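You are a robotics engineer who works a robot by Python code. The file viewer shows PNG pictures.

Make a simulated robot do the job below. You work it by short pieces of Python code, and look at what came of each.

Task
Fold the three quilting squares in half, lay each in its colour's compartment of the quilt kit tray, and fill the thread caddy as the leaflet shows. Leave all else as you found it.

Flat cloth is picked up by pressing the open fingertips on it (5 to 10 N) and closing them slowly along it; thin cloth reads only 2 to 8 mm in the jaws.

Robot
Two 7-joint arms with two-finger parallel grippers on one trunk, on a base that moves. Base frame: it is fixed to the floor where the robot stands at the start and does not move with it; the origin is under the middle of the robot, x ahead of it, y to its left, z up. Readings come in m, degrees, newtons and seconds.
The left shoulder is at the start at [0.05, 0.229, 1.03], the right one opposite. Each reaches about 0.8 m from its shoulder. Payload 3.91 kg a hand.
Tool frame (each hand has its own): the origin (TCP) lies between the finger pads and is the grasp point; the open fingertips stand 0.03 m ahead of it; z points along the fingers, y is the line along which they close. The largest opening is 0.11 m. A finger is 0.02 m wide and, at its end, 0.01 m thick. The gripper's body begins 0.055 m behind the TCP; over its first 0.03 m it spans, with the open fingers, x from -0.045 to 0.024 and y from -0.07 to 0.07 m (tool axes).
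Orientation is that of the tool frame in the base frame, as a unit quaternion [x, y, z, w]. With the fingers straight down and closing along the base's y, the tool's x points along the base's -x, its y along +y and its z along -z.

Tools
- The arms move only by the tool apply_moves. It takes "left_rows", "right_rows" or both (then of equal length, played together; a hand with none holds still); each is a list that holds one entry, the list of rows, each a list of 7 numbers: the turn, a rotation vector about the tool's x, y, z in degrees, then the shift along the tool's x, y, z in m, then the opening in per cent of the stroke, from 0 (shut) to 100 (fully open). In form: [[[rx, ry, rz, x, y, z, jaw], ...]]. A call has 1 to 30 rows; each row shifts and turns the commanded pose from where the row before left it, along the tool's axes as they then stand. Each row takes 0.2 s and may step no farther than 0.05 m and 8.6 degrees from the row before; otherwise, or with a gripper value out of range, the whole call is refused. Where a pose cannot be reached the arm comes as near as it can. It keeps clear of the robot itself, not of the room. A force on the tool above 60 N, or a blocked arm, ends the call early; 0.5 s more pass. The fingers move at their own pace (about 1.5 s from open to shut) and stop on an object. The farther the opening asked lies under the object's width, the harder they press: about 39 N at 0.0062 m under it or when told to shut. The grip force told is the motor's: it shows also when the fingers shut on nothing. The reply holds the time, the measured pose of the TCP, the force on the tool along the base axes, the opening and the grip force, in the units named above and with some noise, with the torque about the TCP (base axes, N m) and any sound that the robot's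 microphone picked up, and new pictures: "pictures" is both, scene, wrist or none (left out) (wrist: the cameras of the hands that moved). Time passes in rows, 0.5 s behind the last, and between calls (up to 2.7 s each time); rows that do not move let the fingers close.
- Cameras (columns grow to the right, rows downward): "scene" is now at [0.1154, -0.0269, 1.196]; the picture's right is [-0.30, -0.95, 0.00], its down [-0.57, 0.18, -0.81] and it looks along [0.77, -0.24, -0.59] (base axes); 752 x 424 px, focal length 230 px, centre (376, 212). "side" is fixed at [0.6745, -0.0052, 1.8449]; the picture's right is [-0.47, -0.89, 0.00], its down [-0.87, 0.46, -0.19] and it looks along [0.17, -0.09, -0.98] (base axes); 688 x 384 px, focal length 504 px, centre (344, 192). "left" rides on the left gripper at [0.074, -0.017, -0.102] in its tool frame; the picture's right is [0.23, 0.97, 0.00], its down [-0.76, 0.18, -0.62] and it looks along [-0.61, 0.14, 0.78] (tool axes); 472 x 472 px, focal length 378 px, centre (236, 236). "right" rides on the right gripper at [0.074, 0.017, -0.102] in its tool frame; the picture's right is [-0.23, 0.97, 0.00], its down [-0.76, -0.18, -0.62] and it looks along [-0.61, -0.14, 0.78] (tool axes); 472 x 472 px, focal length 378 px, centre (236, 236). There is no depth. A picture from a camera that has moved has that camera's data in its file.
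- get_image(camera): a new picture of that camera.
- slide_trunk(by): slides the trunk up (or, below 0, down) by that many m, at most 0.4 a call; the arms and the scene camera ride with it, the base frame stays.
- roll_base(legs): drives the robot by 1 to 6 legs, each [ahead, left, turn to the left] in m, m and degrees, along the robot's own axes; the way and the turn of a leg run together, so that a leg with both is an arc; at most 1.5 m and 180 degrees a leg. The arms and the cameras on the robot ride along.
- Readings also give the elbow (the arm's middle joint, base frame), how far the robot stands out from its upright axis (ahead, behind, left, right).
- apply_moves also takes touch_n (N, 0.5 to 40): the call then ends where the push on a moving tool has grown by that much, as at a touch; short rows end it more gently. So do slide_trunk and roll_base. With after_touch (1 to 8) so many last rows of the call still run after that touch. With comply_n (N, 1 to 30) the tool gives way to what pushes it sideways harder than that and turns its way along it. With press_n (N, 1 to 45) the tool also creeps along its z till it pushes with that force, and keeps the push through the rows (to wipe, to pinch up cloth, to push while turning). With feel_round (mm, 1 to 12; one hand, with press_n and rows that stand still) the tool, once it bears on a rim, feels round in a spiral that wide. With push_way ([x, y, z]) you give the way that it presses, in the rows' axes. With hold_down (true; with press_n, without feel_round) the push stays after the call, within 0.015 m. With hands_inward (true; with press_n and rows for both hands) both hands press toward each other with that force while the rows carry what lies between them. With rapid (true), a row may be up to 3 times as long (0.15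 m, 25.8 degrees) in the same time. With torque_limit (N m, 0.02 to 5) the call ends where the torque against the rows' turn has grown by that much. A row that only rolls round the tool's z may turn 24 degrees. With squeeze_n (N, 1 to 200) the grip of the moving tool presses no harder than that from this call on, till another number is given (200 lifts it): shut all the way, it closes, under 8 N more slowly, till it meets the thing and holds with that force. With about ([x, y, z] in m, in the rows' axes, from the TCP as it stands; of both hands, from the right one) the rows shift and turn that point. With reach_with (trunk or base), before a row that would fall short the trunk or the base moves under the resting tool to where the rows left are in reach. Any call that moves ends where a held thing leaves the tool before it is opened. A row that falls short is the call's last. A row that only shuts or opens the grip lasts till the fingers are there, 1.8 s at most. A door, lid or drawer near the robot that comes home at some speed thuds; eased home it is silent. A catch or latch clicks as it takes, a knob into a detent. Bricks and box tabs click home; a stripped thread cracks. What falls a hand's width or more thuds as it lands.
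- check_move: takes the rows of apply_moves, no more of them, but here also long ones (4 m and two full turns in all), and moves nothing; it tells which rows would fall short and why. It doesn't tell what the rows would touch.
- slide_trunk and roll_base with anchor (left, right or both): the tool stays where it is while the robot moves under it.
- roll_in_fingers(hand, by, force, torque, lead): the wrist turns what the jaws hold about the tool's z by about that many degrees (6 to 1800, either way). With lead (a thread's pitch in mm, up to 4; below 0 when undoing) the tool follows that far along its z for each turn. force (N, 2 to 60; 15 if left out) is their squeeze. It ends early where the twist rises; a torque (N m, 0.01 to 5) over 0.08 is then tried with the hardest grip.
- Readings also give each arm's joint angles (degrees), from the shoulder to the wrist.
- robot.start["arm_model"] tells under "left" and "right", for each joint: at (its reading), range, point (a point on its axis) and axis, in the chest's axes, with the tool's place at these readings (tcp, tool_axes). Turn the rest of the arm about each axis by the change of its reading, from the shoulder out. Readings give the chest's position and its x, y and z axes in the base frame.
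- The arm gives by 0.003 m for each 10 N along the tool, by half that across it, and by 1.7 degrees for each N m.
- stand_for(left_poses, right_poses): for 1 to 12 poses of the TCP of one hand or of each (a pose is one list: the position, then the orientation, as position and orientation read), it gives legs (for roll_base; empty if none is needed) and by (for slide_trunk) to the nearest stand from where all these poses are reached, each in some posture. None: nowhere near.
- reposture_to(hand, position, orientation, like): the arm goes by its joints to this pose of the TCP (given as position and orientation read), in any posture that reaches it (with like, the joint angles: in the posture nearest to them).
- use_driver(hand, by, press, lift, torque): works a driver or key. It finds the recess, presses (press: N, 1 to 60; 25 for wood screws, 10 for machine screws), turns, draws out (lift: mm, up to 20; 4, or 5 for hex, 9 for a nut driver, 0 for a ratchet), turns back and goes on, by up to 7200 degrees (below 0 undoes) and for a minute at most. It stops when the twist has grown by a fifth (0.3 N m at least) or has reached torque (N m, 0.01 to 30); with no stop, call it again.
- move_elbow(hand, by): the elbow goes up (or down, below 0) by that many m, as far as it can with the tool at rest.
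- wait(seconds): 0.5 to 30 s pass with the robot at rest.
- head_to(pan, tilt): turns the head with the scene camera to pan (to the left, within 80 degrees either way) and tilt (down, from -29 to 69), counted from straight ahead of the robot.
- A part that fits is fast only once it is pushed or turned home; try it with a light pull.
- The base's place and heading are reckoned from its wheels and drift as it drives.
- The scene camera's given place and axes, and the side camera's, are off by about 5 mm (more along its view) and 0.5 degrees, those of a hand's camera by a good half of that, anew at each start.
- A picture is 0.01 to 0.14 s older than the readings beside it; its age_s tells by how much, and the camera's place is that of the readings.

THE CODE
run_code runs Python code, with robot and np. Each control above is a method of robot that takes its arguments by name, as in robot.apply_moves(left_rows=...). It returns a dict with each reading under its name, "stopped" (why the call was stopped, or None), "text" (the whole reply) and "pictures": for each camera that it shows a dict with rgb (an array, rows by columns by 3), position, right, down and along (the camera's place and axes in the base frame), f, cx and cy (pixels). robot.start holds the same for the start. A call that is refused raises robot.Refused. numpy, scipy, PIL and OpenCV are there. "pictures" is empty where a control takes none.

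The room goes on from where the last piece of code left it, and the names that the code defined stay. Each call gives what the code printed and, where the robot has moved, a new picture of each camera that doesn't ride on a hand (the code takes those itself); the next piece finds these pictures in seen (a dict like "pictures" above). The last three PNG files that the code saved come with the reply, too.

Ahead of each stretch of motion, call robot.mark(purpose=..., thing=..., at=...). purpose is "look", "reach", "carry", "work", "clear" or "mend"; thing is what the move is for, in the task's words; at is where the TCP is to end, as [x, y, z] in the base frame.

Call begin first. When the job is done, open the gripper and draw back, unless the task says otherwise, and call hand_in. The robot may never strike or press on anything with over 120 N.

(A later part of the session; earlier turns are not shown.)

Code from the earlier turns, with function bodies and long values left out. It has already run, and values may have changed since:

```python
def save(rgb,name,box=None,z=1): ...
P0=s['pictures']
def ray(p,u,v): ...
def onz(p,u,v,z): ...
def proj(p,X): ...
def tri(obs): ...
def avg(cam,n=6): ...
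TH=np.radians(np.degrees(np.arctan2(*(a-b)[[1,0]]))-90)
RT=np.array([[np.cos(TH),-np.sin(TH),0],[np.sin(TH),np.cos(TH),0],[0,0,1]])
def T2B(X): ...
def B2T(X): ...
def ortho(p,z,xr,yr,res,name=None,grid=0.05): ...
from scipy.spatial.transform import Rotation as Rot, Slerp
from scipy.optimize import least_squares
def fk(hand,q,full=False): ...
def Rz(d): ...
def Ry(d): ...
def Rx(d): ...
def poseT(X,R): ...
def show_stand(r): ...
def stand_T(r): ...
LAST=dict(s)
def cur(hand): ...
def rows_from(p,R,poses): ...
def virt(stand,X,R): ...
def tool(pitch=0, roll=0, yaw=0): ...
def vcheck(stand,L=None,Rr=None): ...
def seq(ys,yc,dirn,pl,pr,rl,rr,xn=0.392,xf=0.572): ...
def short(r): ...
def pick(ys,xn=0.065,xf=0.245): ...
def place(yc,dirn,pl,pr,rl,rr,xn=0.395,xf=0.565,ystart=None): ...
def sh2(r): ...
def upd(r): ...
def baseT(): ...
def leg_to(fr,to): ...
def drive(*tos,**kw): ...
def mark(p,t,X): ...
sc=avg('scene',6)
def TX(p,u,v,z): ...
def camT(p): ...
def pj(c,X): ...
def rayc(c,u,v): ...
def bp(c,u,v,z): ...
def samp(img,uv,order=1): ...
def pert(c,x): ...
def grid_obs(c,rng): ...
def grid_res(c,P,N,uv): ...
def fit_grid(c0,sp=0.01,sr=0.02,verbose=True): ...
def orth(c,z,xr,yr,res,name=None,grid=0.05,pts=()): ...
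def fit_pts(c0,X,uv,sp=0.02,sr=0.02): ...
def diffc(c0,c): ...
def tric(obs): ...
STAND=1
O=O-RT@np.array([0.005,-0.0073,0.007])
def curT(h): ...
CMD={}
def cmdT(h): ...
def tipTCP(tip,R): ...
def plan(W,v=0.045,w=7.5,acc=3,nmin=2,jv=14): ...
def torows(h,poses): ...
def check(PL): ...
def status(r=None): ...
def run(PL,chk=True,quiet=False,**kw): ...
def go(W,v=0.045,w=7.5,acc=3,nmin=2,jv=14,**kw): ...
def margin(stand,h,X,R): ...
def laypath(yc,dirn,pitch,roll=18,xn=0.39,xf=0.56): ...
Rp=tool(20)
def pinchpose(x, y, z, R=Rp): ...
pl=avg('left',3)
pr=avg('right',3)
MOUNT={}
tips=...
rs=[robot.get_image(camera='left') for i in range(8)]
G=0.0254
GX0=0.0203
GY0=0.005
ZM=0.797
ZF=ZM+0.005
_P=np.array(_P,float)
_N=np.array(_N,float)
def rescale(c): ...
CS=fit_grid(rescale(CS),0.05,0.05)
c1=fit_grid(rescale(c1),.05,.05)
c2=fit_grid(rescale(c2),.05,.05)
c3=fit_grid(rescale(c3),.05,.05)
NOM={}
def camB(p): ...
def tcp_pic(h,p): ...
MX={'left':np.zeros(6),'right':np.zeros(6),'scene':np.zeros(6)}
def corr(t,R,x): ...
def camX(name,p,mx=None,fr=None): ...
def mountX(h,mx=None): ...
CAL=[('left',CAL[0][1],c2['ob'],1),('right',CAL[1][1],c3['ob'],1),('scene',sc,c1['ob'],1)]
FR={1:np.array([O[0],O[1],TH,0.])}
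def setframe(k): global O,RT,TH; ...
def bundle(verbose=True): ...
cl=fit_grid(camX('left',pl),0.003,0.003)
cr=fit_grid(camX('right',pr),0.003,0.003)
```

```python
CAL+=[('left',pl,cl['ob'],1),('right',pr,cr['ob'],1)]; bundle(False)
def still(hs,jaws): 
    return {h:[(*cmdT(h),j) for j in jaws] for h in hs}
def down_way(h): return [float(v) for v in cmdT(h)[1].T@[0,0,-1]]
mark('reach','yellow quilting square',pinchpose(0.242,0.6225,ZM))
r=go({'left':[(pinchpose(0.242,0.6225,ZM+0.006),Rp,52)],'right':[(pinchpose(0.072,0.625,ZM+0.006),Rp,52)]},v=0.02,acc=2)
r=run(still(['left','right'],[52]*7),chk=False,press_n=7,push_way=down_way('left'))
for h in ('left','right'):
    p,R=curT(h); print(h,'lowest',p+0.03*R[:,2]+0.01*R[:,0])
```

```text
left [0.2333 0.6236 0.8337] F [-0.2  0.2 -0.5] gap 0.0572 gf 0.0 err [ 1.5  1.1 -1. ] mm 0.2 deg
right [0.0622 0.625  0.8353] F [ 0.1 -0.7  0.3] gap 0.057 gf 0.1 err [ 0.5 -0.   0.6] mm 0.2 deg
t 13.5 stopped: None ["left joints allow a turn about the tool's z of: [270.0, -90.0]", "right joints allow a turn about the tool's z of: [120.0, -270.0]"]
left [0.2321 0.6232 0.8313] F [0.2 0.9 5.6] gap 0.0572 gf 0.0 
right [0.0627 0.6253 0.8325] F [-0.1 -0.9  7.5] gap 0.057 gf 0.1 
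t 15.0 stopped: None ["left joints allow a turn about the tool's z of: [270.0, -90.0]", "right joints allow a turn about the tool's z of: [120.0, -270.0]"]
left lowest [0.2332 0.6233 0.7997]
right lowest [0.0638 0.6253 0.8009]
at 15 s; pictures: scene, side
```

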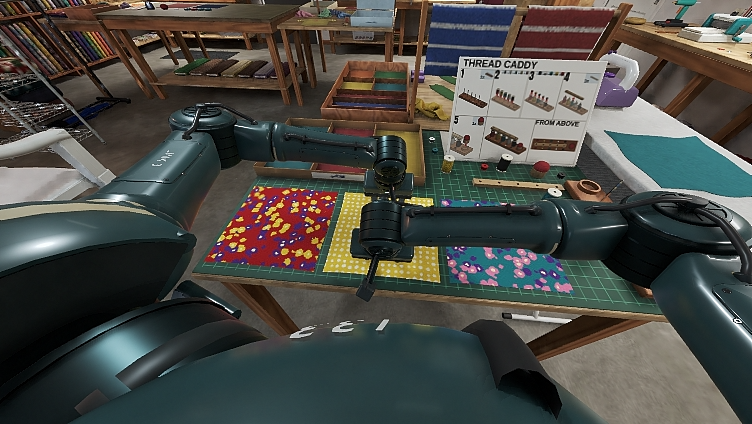

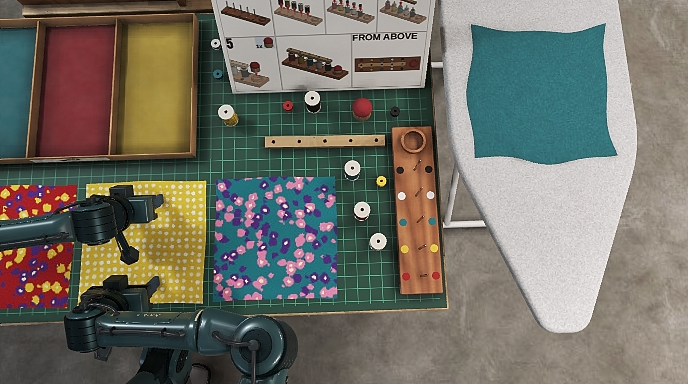

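```python
def hands(z=1.6,name='c.png',n=2):
    global pl,pr
    pl=avg('left',n); pr=avg('right',n); save(np.hstack([pl['rgb'],pr['rgb']]),name,None,z)
mark('work','yellow quilting square',pinchpose(0.242,0.6225,ZM+0.003))
r=run(still(['left','right'],list(np.linspace(52,0,13)[1:])+[0]),chk=False,press_n=7,push_way=down_way('left'))
hands()
```

```text
left [0.2323 0.6235 0.832 ] F [-0.2  0.1  8.7] gap 0.0017 gf 39.0 
right [0.064  0.6234 0.8312] F [-0.7 -1.8  5.9] gap 0.0019 gf 39.7 
t 20.2 stopped: None ["left joints allow a turn about the tool's z of: [270.0, -90.0]", "right joints allow a turn about the tool's z of: [120.0, -270.0]"]
at 20 s; pictures: scene, side, c.png
```

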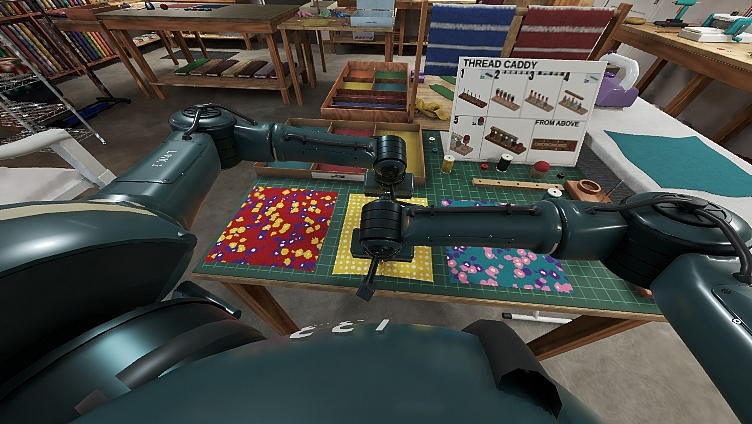

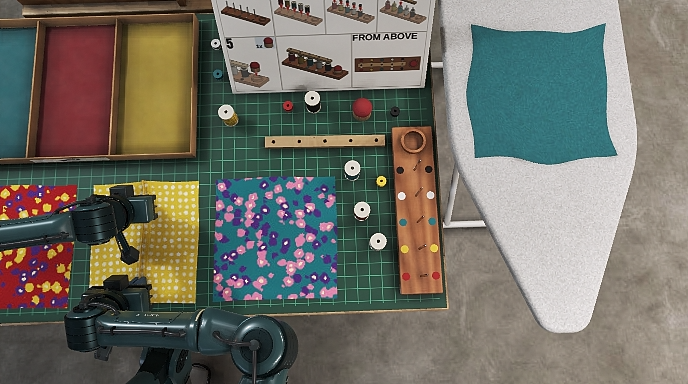

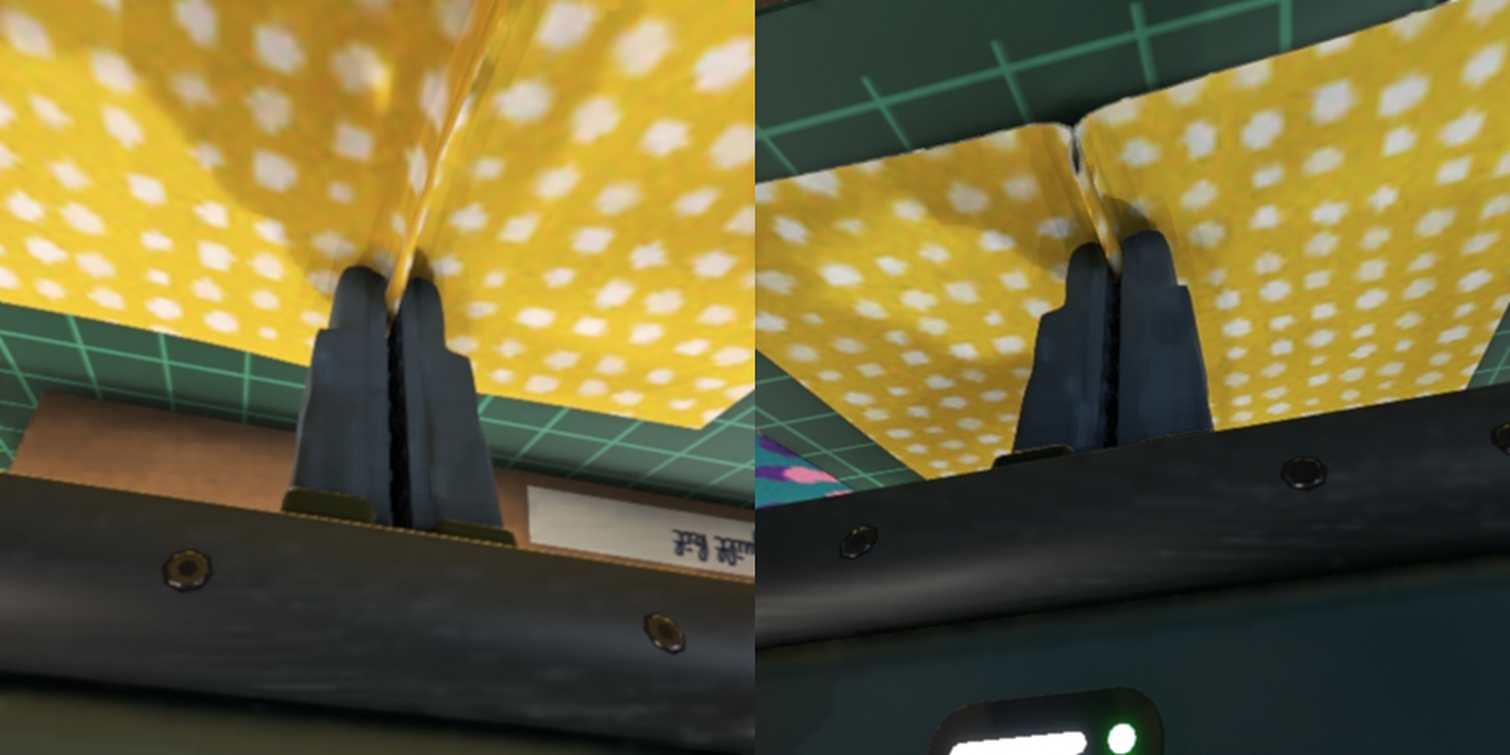

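```python
def side(n=3):
    c=dict(CS); c['rgb']=avg('side',n)['rgb']; return c
orth(side(),ZM+0.002,(-0.03,0.36),(0.42,0.8),0.0005,'a.png')
mark('work','yellow quilting square',pinchpose(0.242,0.623,ZM+0.16))
W={}
for h in ('left','right'):
    p,R=cmdT(h); W[h]=[(p+[0,0,0.157],R,0)]
r=go(W,v=0.02)
hands()
save(avg('scene',3)['rgb'],'b.png',(230,100,530,330),4)
```

```text
left [0.2347 0.6216 0.9861] F [-1.  -0.2  0.1] gap 0.0017 gf 39.2 err [ 2.5 -1.9 -2.9] mm 0.5 deg
right [0.0638 0.624  0.984 ] F [ 1.1 -1.  -0.1] gap 0.0019 gf 39.0 err [-0.2  0.6 -4.2] mm 0.3 deg
t 22.7 stopped: None ["left joints allow a turn about the tool's z of: [250.0, -90.0]", "right joints allow a turn about the tool's z of: [90.0, -260.0]"]
at 23 s; pictures: scene, side, a.png, c.png, b.png
```

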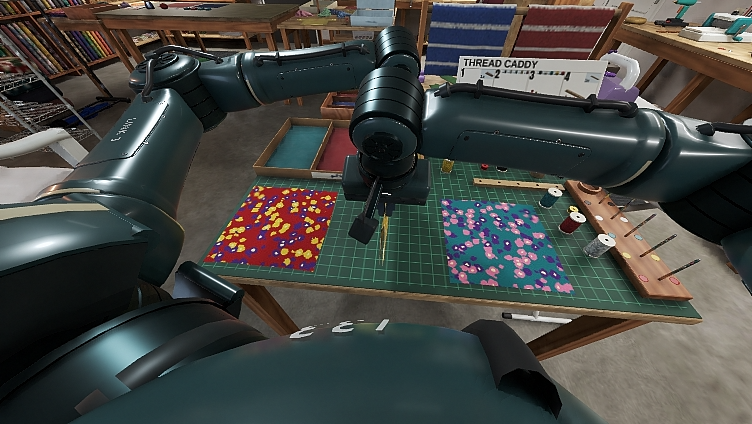

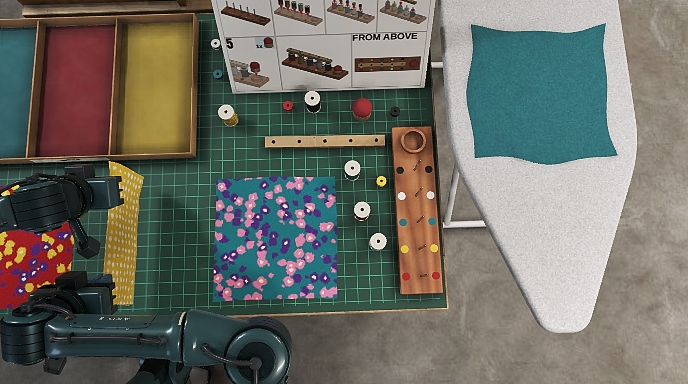

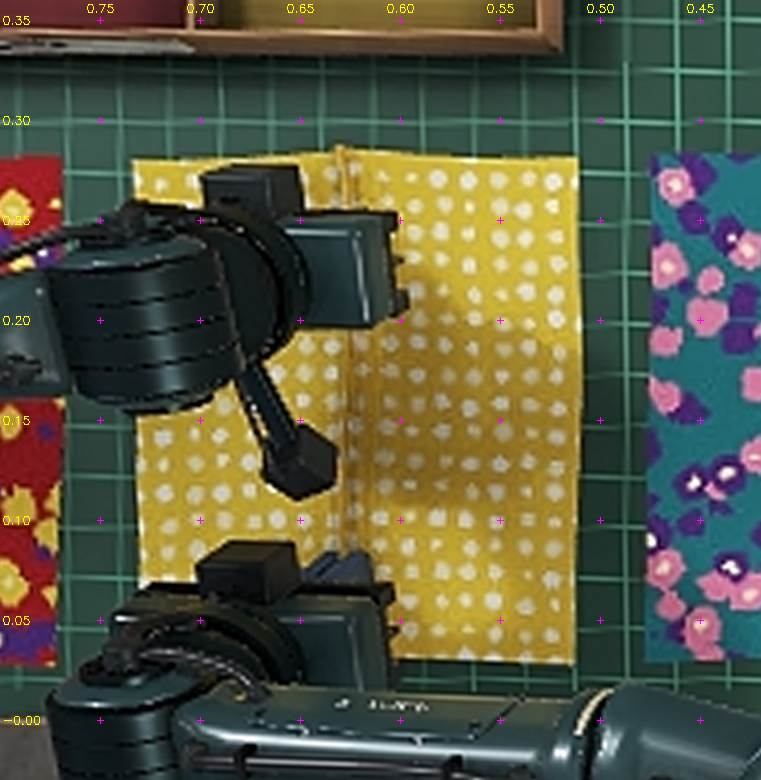

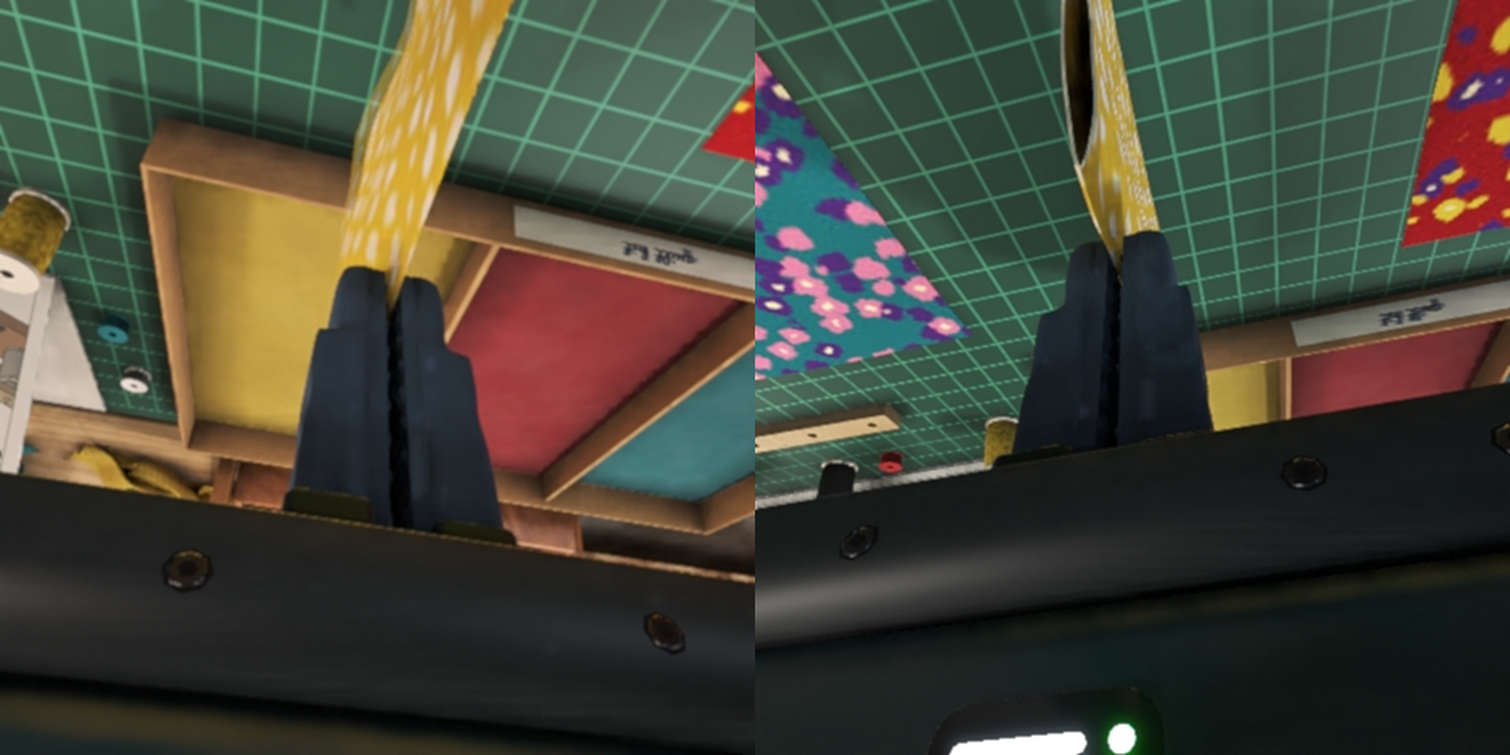

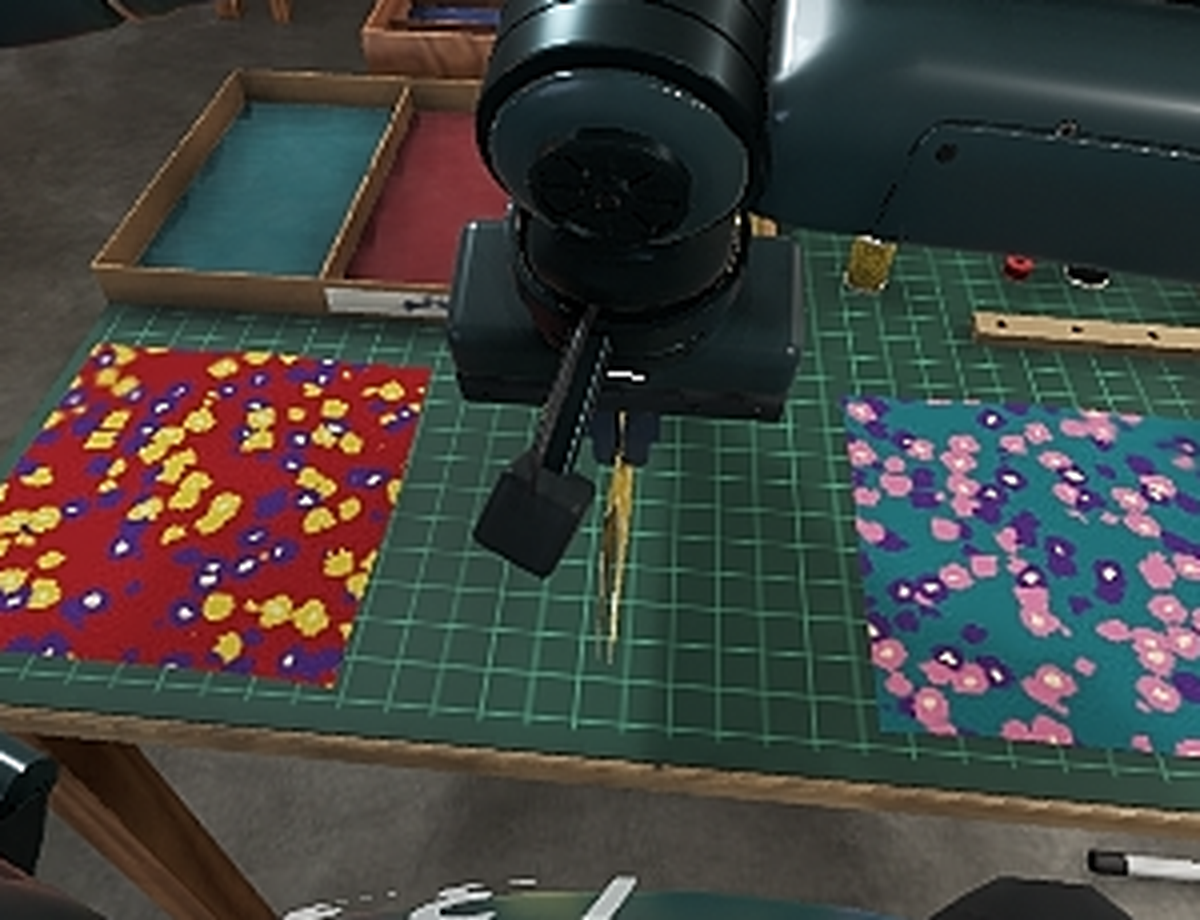

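```python
def standq(L=None,Rr=None):
    kw={}
    if L: kw['left_poses']=[poseT(*w[:2]) for w in L]
    if Rr: kw['right_poses']=[poseT(*w[:2]) for w in Rr]
    r=robot.stand_for(**kw)
    if r.get('legs') is None: return None
    x,y,h=baseT()
    for a,l,t in r['legs']:
        hh=np.radians(h+t/2); x+=(a*np.cos(hh)-l*np.sin(hh)); y+=(a*np.sin(hh)+l*np.cos(hh)); h+=t
    return np.round([x,y,h],3),r['by']
print(baseT(),LAST['chest position'],LAST['stands out'])
for pitch in (22,26,30,35):
  for yc,dirn in ((0.606,1),(0.775,-1),(0.945,-1)):
    lp=laypath(yc,dirn,pitch,xn=0.395,xf=0.565); print(pitch,yc,standq(lp['left'],lp['right']))
c=camX('scene',sc)
# table leg feet from the first picture
c4=camT(P0['scene']); print(bp(c4,370,355,0),bp(c4,193,324,0))
```

```text
[ -0.3102   0.6182 -19.8877] [0.5328, 0.5171, 1.1039] [0.536, 0.295, 0.484, 0.295]
22 0.606 None
22 0.775 None
22 0.945 (array([  0.253,   1.292, -79.888]), 0.0)
26 0.606 None
26 0.775 None
26 0.945 (array([  0.253,   1.292, -79.888]), -0.1)
30 0.606 None
30 0.775 None
30 0.945 (array([  0.253,   1.292, -79.888]), -0.1)
35 0.606 None
35 0.775 None
35 0.945 (array([  0.182,   1.317, -79.888]), -0.1)
[0.0186 0.0431 0.    ] [0.0316 0.9911 0.    ]
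at 23 s; pictures: scene, side
```

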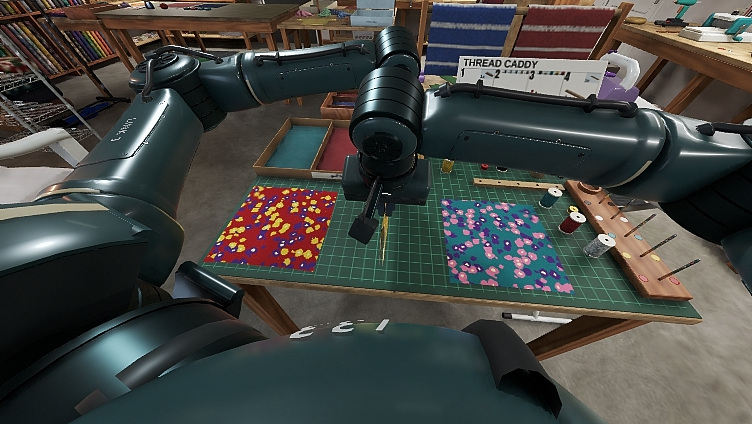

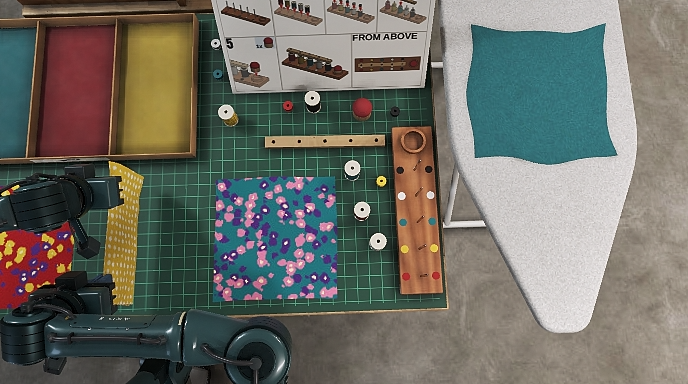

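```python
def margin(stand,h,X,R):
    xb,yb,hd,zc=stand; sg=1 if h=='left' else -1
    wv=Rz(-hd)@(np.array(X)-0.19*R[:,2]-[xb,yb,zc])-[0.05,sg*0.229,0]
    d=np.linalg.norm(wv); al=np.degrees(np.arcsin(-sg*wv[1]/d))
    return 0.608*np.cos(np.radians(max(0,al-23)))-d
def vcheckW(stand,W):
    kw={}
    for h in W:
        p,R=cur(h)
        kw[h+'_rows']=[rows_from(p,R,[(*virt(stand,w[0],w[1]),50) for w in W[h]])]
    return sh2(robot.check_move(**kw))
def here(stand,h):
    # where the hand would be after driving to the stand
    b=baseT(); p,R=cmdT(h); Rr=Rz(stand[2]-b[2])
    return Rr@(p-[b[0],b[1],0])+[stand[0],stand[1],0],Rr@R
def laypath(yc,dirn,pitch,roll=18,xn=0.392,xf=0.562,prof=((-0.058,0.152),(-0.05,0.10),(0.0,0.065),(0.046,0.012))):
    out={}
    for h,x in (('left',xf),('right',xn)):
        out[h]=[]
        for i,(a,z) in enumerate(prof):
            R=tool(pitch,-dirn*roll*(0.6 if i==0 else 0.8 if i==1 else 1))
            out[h].append((tipTCP([x,yc+dirn*a,ZF+z],R),R,0))
    return out
for yc,dirn in ((0.606,1),(0.775,-1),(0.945,-1)):
  for pitch in (24,28,32):
    lp=laypath(yc,dirn,pitch); best=[]
    for yb in np.arange(0.5,0.681,0.02):
        for hd in range(-30,30,2):
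            st=(-0.17,yb,hd,1.104); best.append((min(margin(st,h,*w[:2]) for h in lp for w in lp[h]),yb,hd))
    m,yb,hd=max(best); st=(-0.17,yb,hd,1.104)
    print(yc,pitch,round(m,3),round(yb,2),hd,vcheckW(st,lp))
save(side()['rgb'],'a.png',(0,250,340,384),4)
```

```text
0.606 24 -0.003 0.66 -14 ok
0.606 28 0.009 0.66 -14 ok
0.606 32 0.019 0.68 -16 ok
0.775 24 -0.013 0.68 -8 left :row 4 (row 4: the arm is stretched; short by 0.005 m and 0.0 degrees; no clear posture reaches 
0.775 28 -0.003 0.68 -6 ok
0.775 32 0.008 0.68 -6 ok
0.945 24 -0.048 0.68 12 left :row 1, 2, 3, 4 (row 1: the arm would meet the other arm; short by 0.067 m and 9.0 degrees; no c | right:row 1, 2 (row 1: the arm would meet the other arm; short by 0.067 m and 9.0 degrees; another po
0.945 28 -0.041 0.68 14 left :row 1, 2, 3, 4 (row 1: the arm would meet the other arm; short by 0.067 m and 9.0 degrees; no c | right:row 1, 2 (row 1: the arm would meet the other arm; short by 0.076 m and 10.0 degrees; another p
0.945 32 -0.029 0.68 14 left :row 1, 2, 3, 4 (row 1: the arm would meet the other arm; short by 0.057 m and 8.0 degrees; no c | right:row 1 (row 1: the arm would meet the other arm; short by 0.056 m and 8.0 degrees; another postu
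at 23 s; pictures: scene, side, a.png
```

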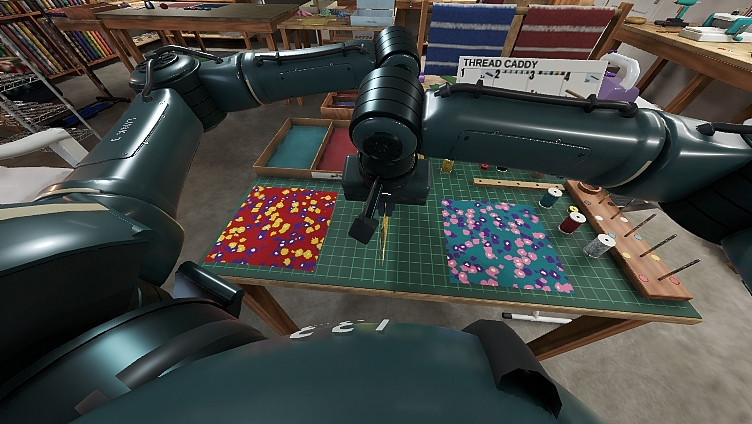

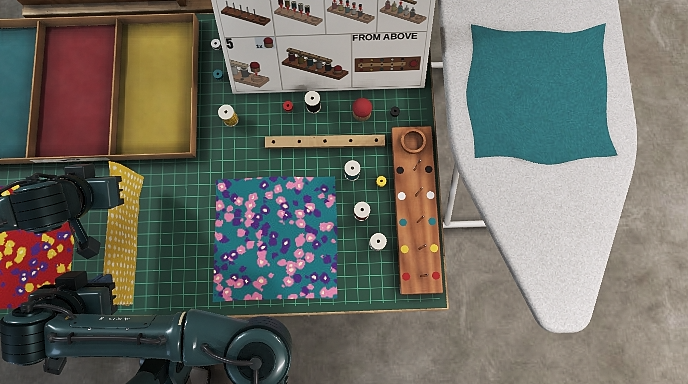

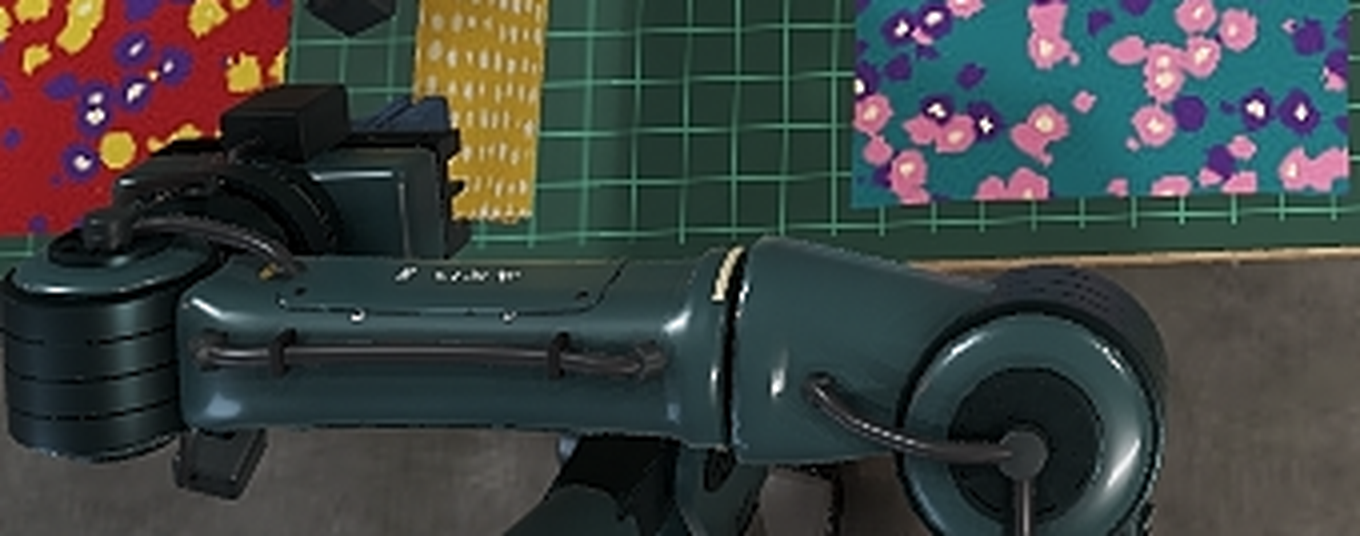

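```python
def rebase(b0,r):
    # hands ride along: carry the commanded poses with the base
    x0,y0,h0=b0; x1,y1,h1=LAST['robot x, y, heading']; Rr=Rz(h1-h0)
    CMD.clear()
def newstand(cams=('scene','left','right'),verbose=True):
    global STAND,PICS
    old=FR[STAND].copy(); STAND=max(FR)+1; FR[STAND]=old; setframe(STAND); PICS={}
    for a in cams:
        p=avg(a,3); c0=camX(a,p); c=fit_grid(c0,0.005,0.004,verbose); PICS[a]=c
        if 'ob' in c and len(c['ob'][0])>25: CAL.append((a,p,c['ob'],STAND))
    bundle(verbose); print('base',baseT())
mark('carry','yellow quilting square',[0.55,0.66,0.84])
r=drive((-0.17,0.66,-14)); CMD.clear(); status(r)
newstand()
status()
```

```text
drive [[0.122 0.081 5.888]] None [ -0.1747   0.6593 -13.8877]
left [0.3691 0.7182 0.9847] F [-0.6 -0.3  0. ] gap 0.0017 gf 39.6 
right [0.1995 0.7037 0.985 ] F [-0.   0.3 -1.1] gap 0.0019 gf 39.0 
t 24.9 stopped: None []
n 878 med px 0.12 dt mm [0.1 0.4 0. ] dr deg [ 0.01  0.02 -0.01]
few
n 189 med px 0.02 dt mm [-0.   1.1  0.2] dr deg [0.03 0.1  0.15]
left [-0.6 -5.9  3.2] [ 0.22 -0.22 -0.02]
right [ 1.7  3.  -0.5] [-0.15  0.07  0.13]
scene [-3.  -5.6 -4.6] [ 0.    0.26 -0.18]
frame 1 [ 0.5451 -0.173   0.0009] -25.62
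frame 2 [ 0.5447 -0.174   0.0009] -25.62
  left 1 118 [ 0.6 -0.9  0.3] [-0.02 -0.07  0.04]
  right 1 71 [0.3 0.5 0.2] [-0.04  0.07 -0.06]
  scene 1 474 [0.  0.4 0.1] [-0. -0. -0.]
  left 1 66 [-1.1 -0.5 -0.6] [ 0.06 -0.02 -0.04]
  right 1 17 [0.2 0.8 0. ] [ 0.02  0.   -0.02]
  scene 2 878 [ 0.  -0.4  0. ] [ 0.    0.01 -0.01]
  right 2 189 [-0.   0.1  0. ] [0.01 0.05 0.09]
base [ -0.1747   0.6605 -13.8837]
left [0.3691 0.7194 0.9847] F [-0.6 -0.3  0. ] gap 0.0017 gf 39.6 
right [0.1995 0.7049 0.985 ] F [-0.   0.3 -1.1] gap 0.0019 gf 39.0
at 26 s; pictures: scene, side
```

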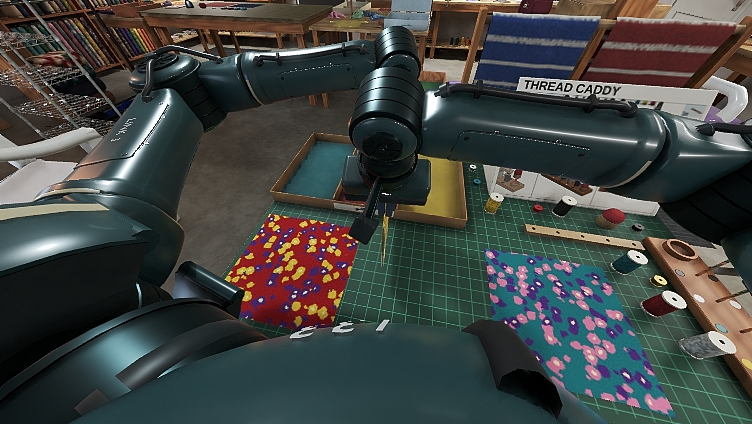

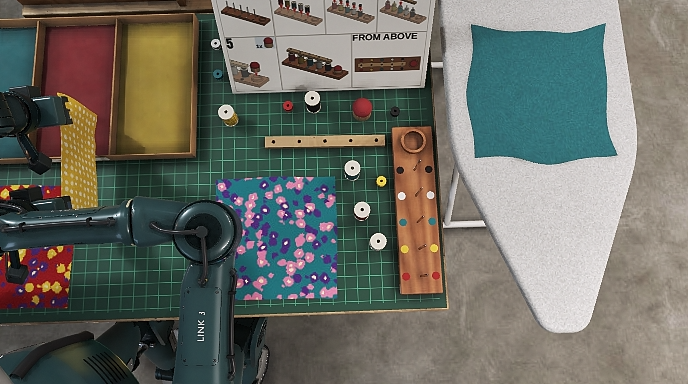

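```python
PROF=((-0.061,0.150),(-0.058,0.119),(-0.040,0.10),(-0.005,0.07),(0.025,0.04),(0.047,0.013))
lp=laypath(0.606,1,28,xn=0.397,xf=0.566,prof=PROF)
print(vcheckW((*baseT(),LAST['chest position'][2]-O[2]),lp))
r=go({h:lp[h][:1] for h in lp},v=0.025,acc=4)
hands()
```

```text
ok
left [0.5516 0.5517 0.977 ] F [-0.6  0.1  0.2] gap 0.0017 gf 39.2 err [-0.3  1.7 -1. ] mm 0.3 deg
right [0.3821 0.549  0.9783] F [ 0.4  0.2 -0.9] gap 0.0019 gf 39.1 err [-0.8 -1.   0.3] mm 0.1 deg
t 29.4 stopped: None ["left joints allow a turn about the tool's z of: [210.0, -130.0]", "right joints allow a turn about the tool's z of: [100.0, -180.0]"]
at 30 s; pictures: scene, side, c.png
```

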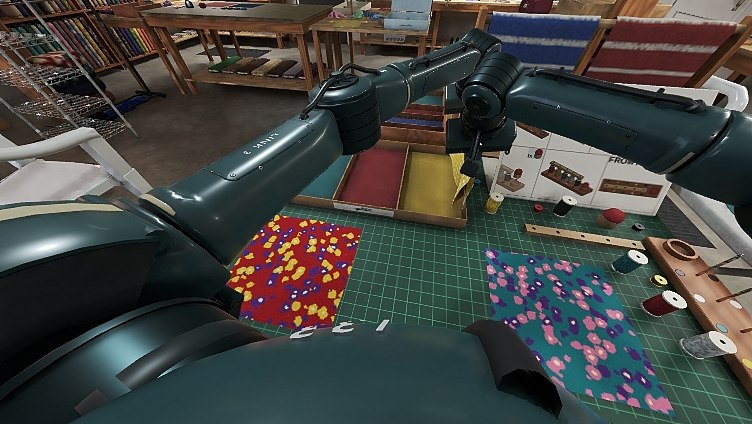

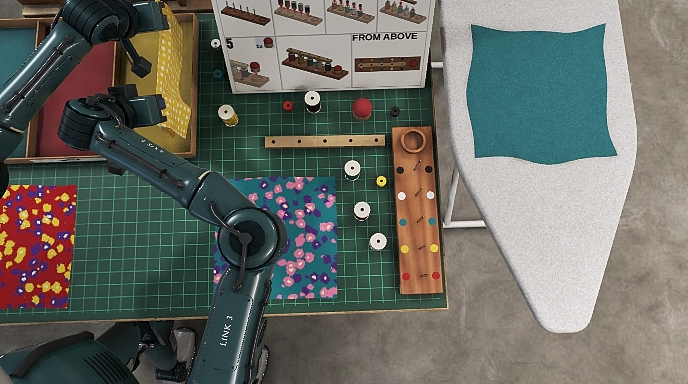

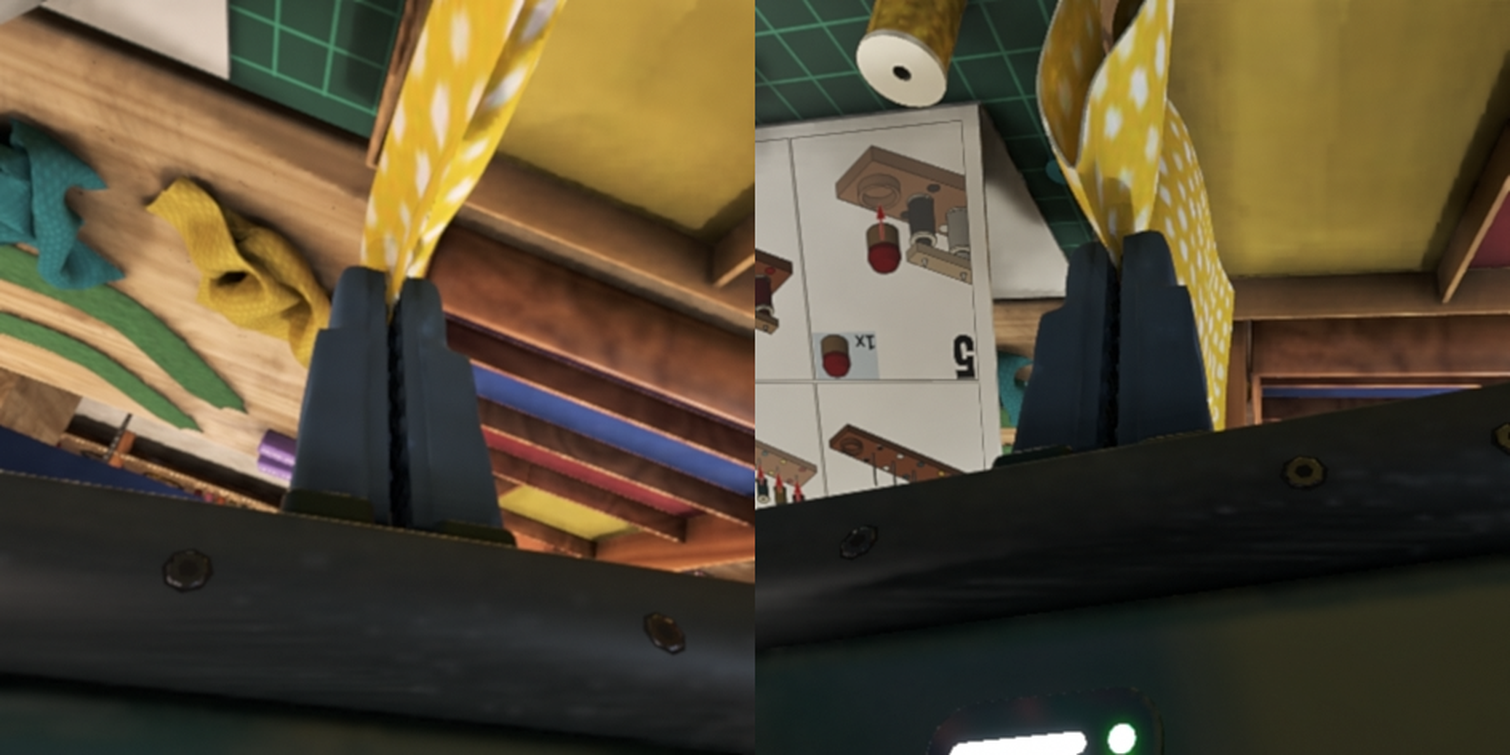

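```python
cs=side(); c=camX('scene',avg('scene',4))
save(cs['rgb'],'a.png',(100,0,240,180),6)
save(c['rgb'],'b.png',(390,120,520,240),8)
orth(cs,ZM+0.04,(0.3,0.68),(0.45,0.75),0.0004,'c.png',grid=0.025)
```

```text
at 30 s; pictures: a.png, b.png, c.png
```

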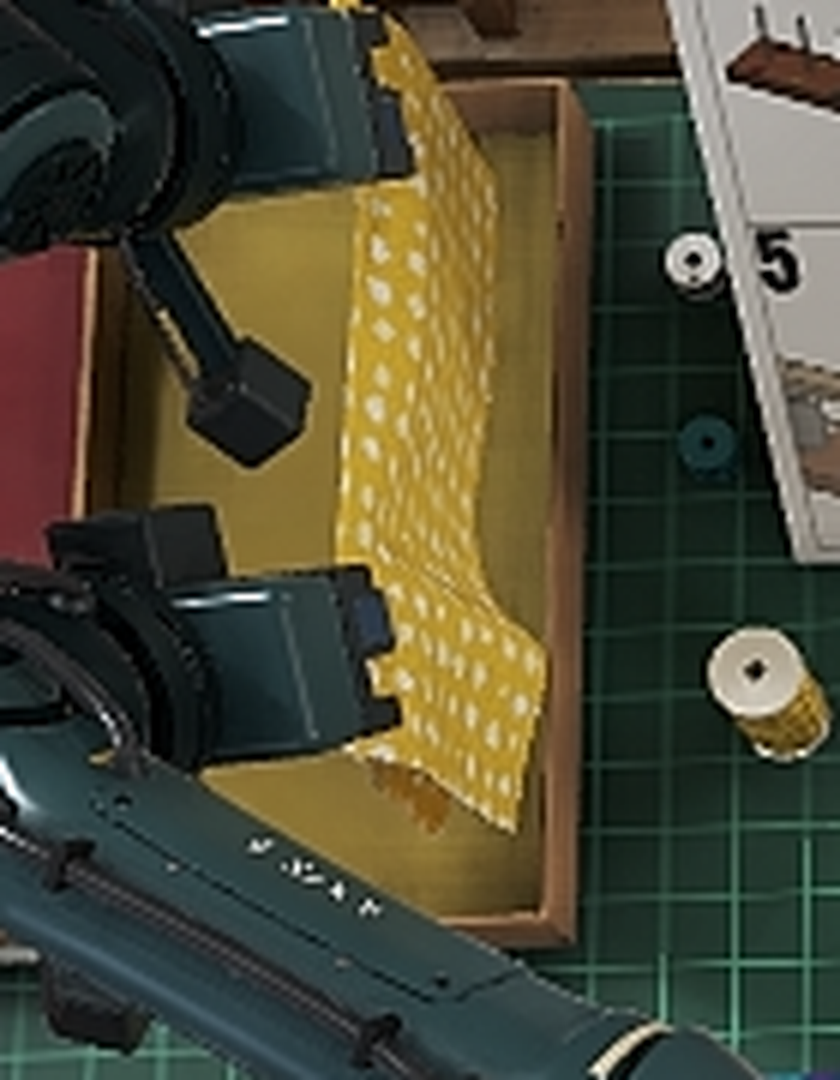

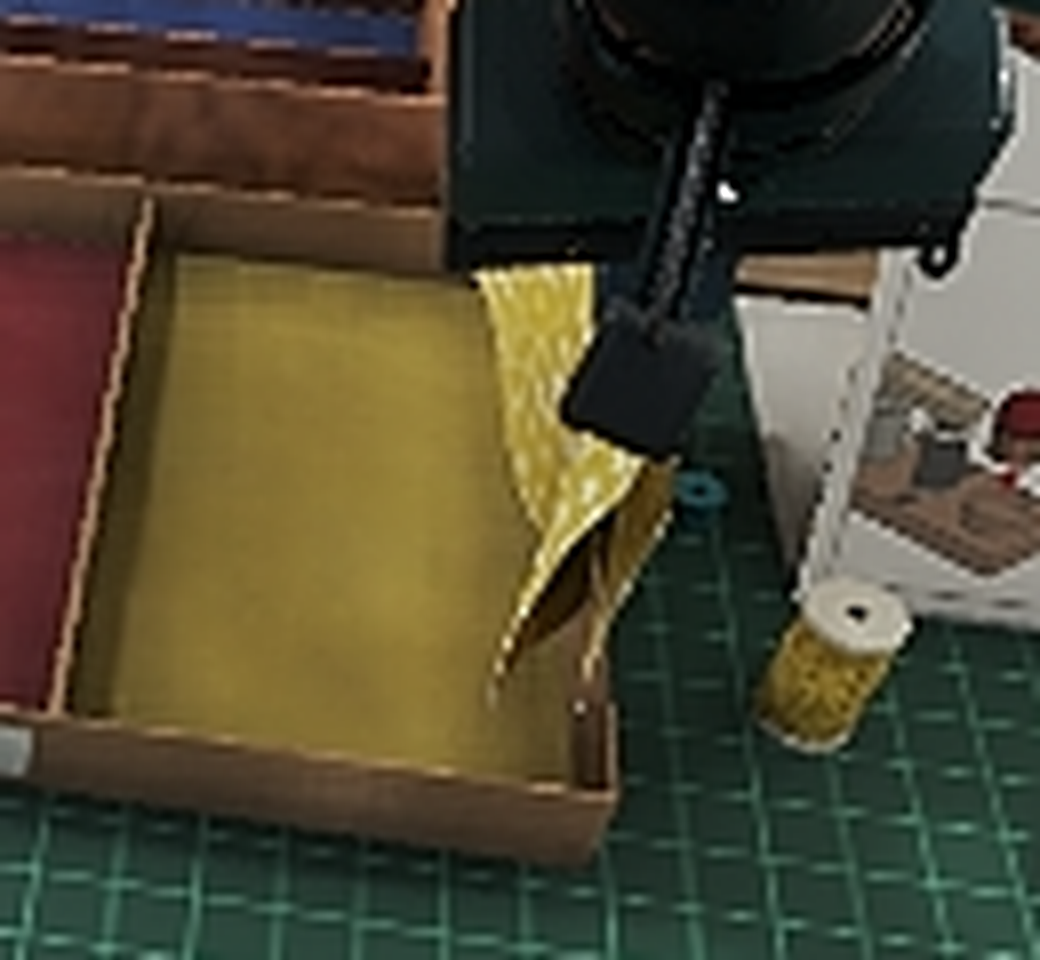

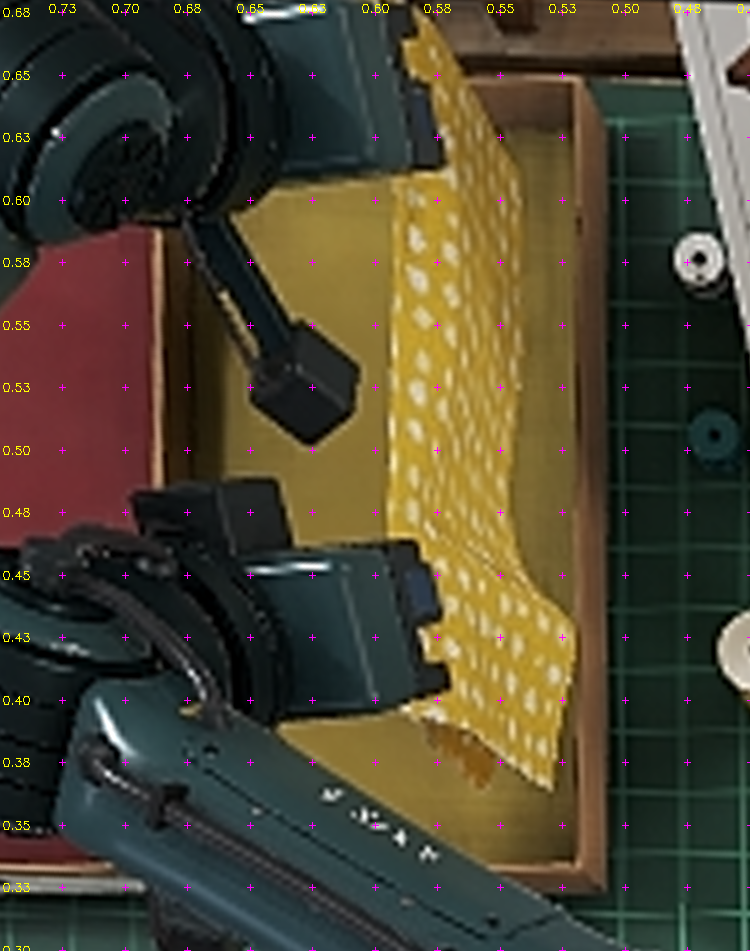

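```python
def lay2(yc,dirn,prof,pl_,pr_,roll=18,xn=0.397,xf=0.567):
    out={}
    for h,x,pp in (('left',xf,pl_),('right',xn,pr_)):
        out[h]=[]
        for (a,z,k),pt in zip(prof,pp):
            R=tool(pt,-dirn*roll*k); out[h].append((tipTCP([x,yc+dirn*a,ZF+z],R),R,0))
    return out
PROF=((-0.057,0.122,0.7),(-0.036,0.102,0.85),(-0.002,0.072,1),(0.026,0.04,1),(0.047,0.013,1))
st=(*baseT(),LAST['chest position'][2]-O[2])
lp=lay2(0.606,1,PROF,(26,24,22,22,22),(22,22,22,24,26))
print(vcheckW(st,lp),[[round(margin(st,h,*w[:2]),3) for w in lp[h]] for h in lp])
r=go({h:lp[h][:3] for h in lp},v=0.012,acc=2)
hands()
cs=side(); c=camX('scene',avg('scene',4))
save(cs['rgb'],'a.png',(100,0,240,180),6)
save(c['rgb'],'b.png',(390,120,520,240),8)
```

```text
ok [[np.float64(0.002), np.float64(0.009), np.float64(0.018), np.float64(0.024), np.float64(0.026)], [np.float64(0.077), np.float64(0.06), np.float64(0.03), np.float64(0.012), np.float64(-0.002)]]
left [0.5554 0.6145 0.9009] F [-0.1 -0.8  0.2] gap 0.0017 gf 39.3 err [-0.3  1.9  0.5] mm 0.3 deg
right [0.3847 0.612  0.8993] F [ 0.7  0.8 -1.2] gap 0.0019 gf 38.8 err [-1.1 -0.6 -1.1] mm 0.2 deg
t 32.3 stopped: None ["left joints allow a turn about the tool's z of: [210.0, -130.0]", "right joints allow a turn about the tool's z of: [120.0, -230.0]"]
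at 32 s; pictures: scene, side, c.png, a.png, b.png
```

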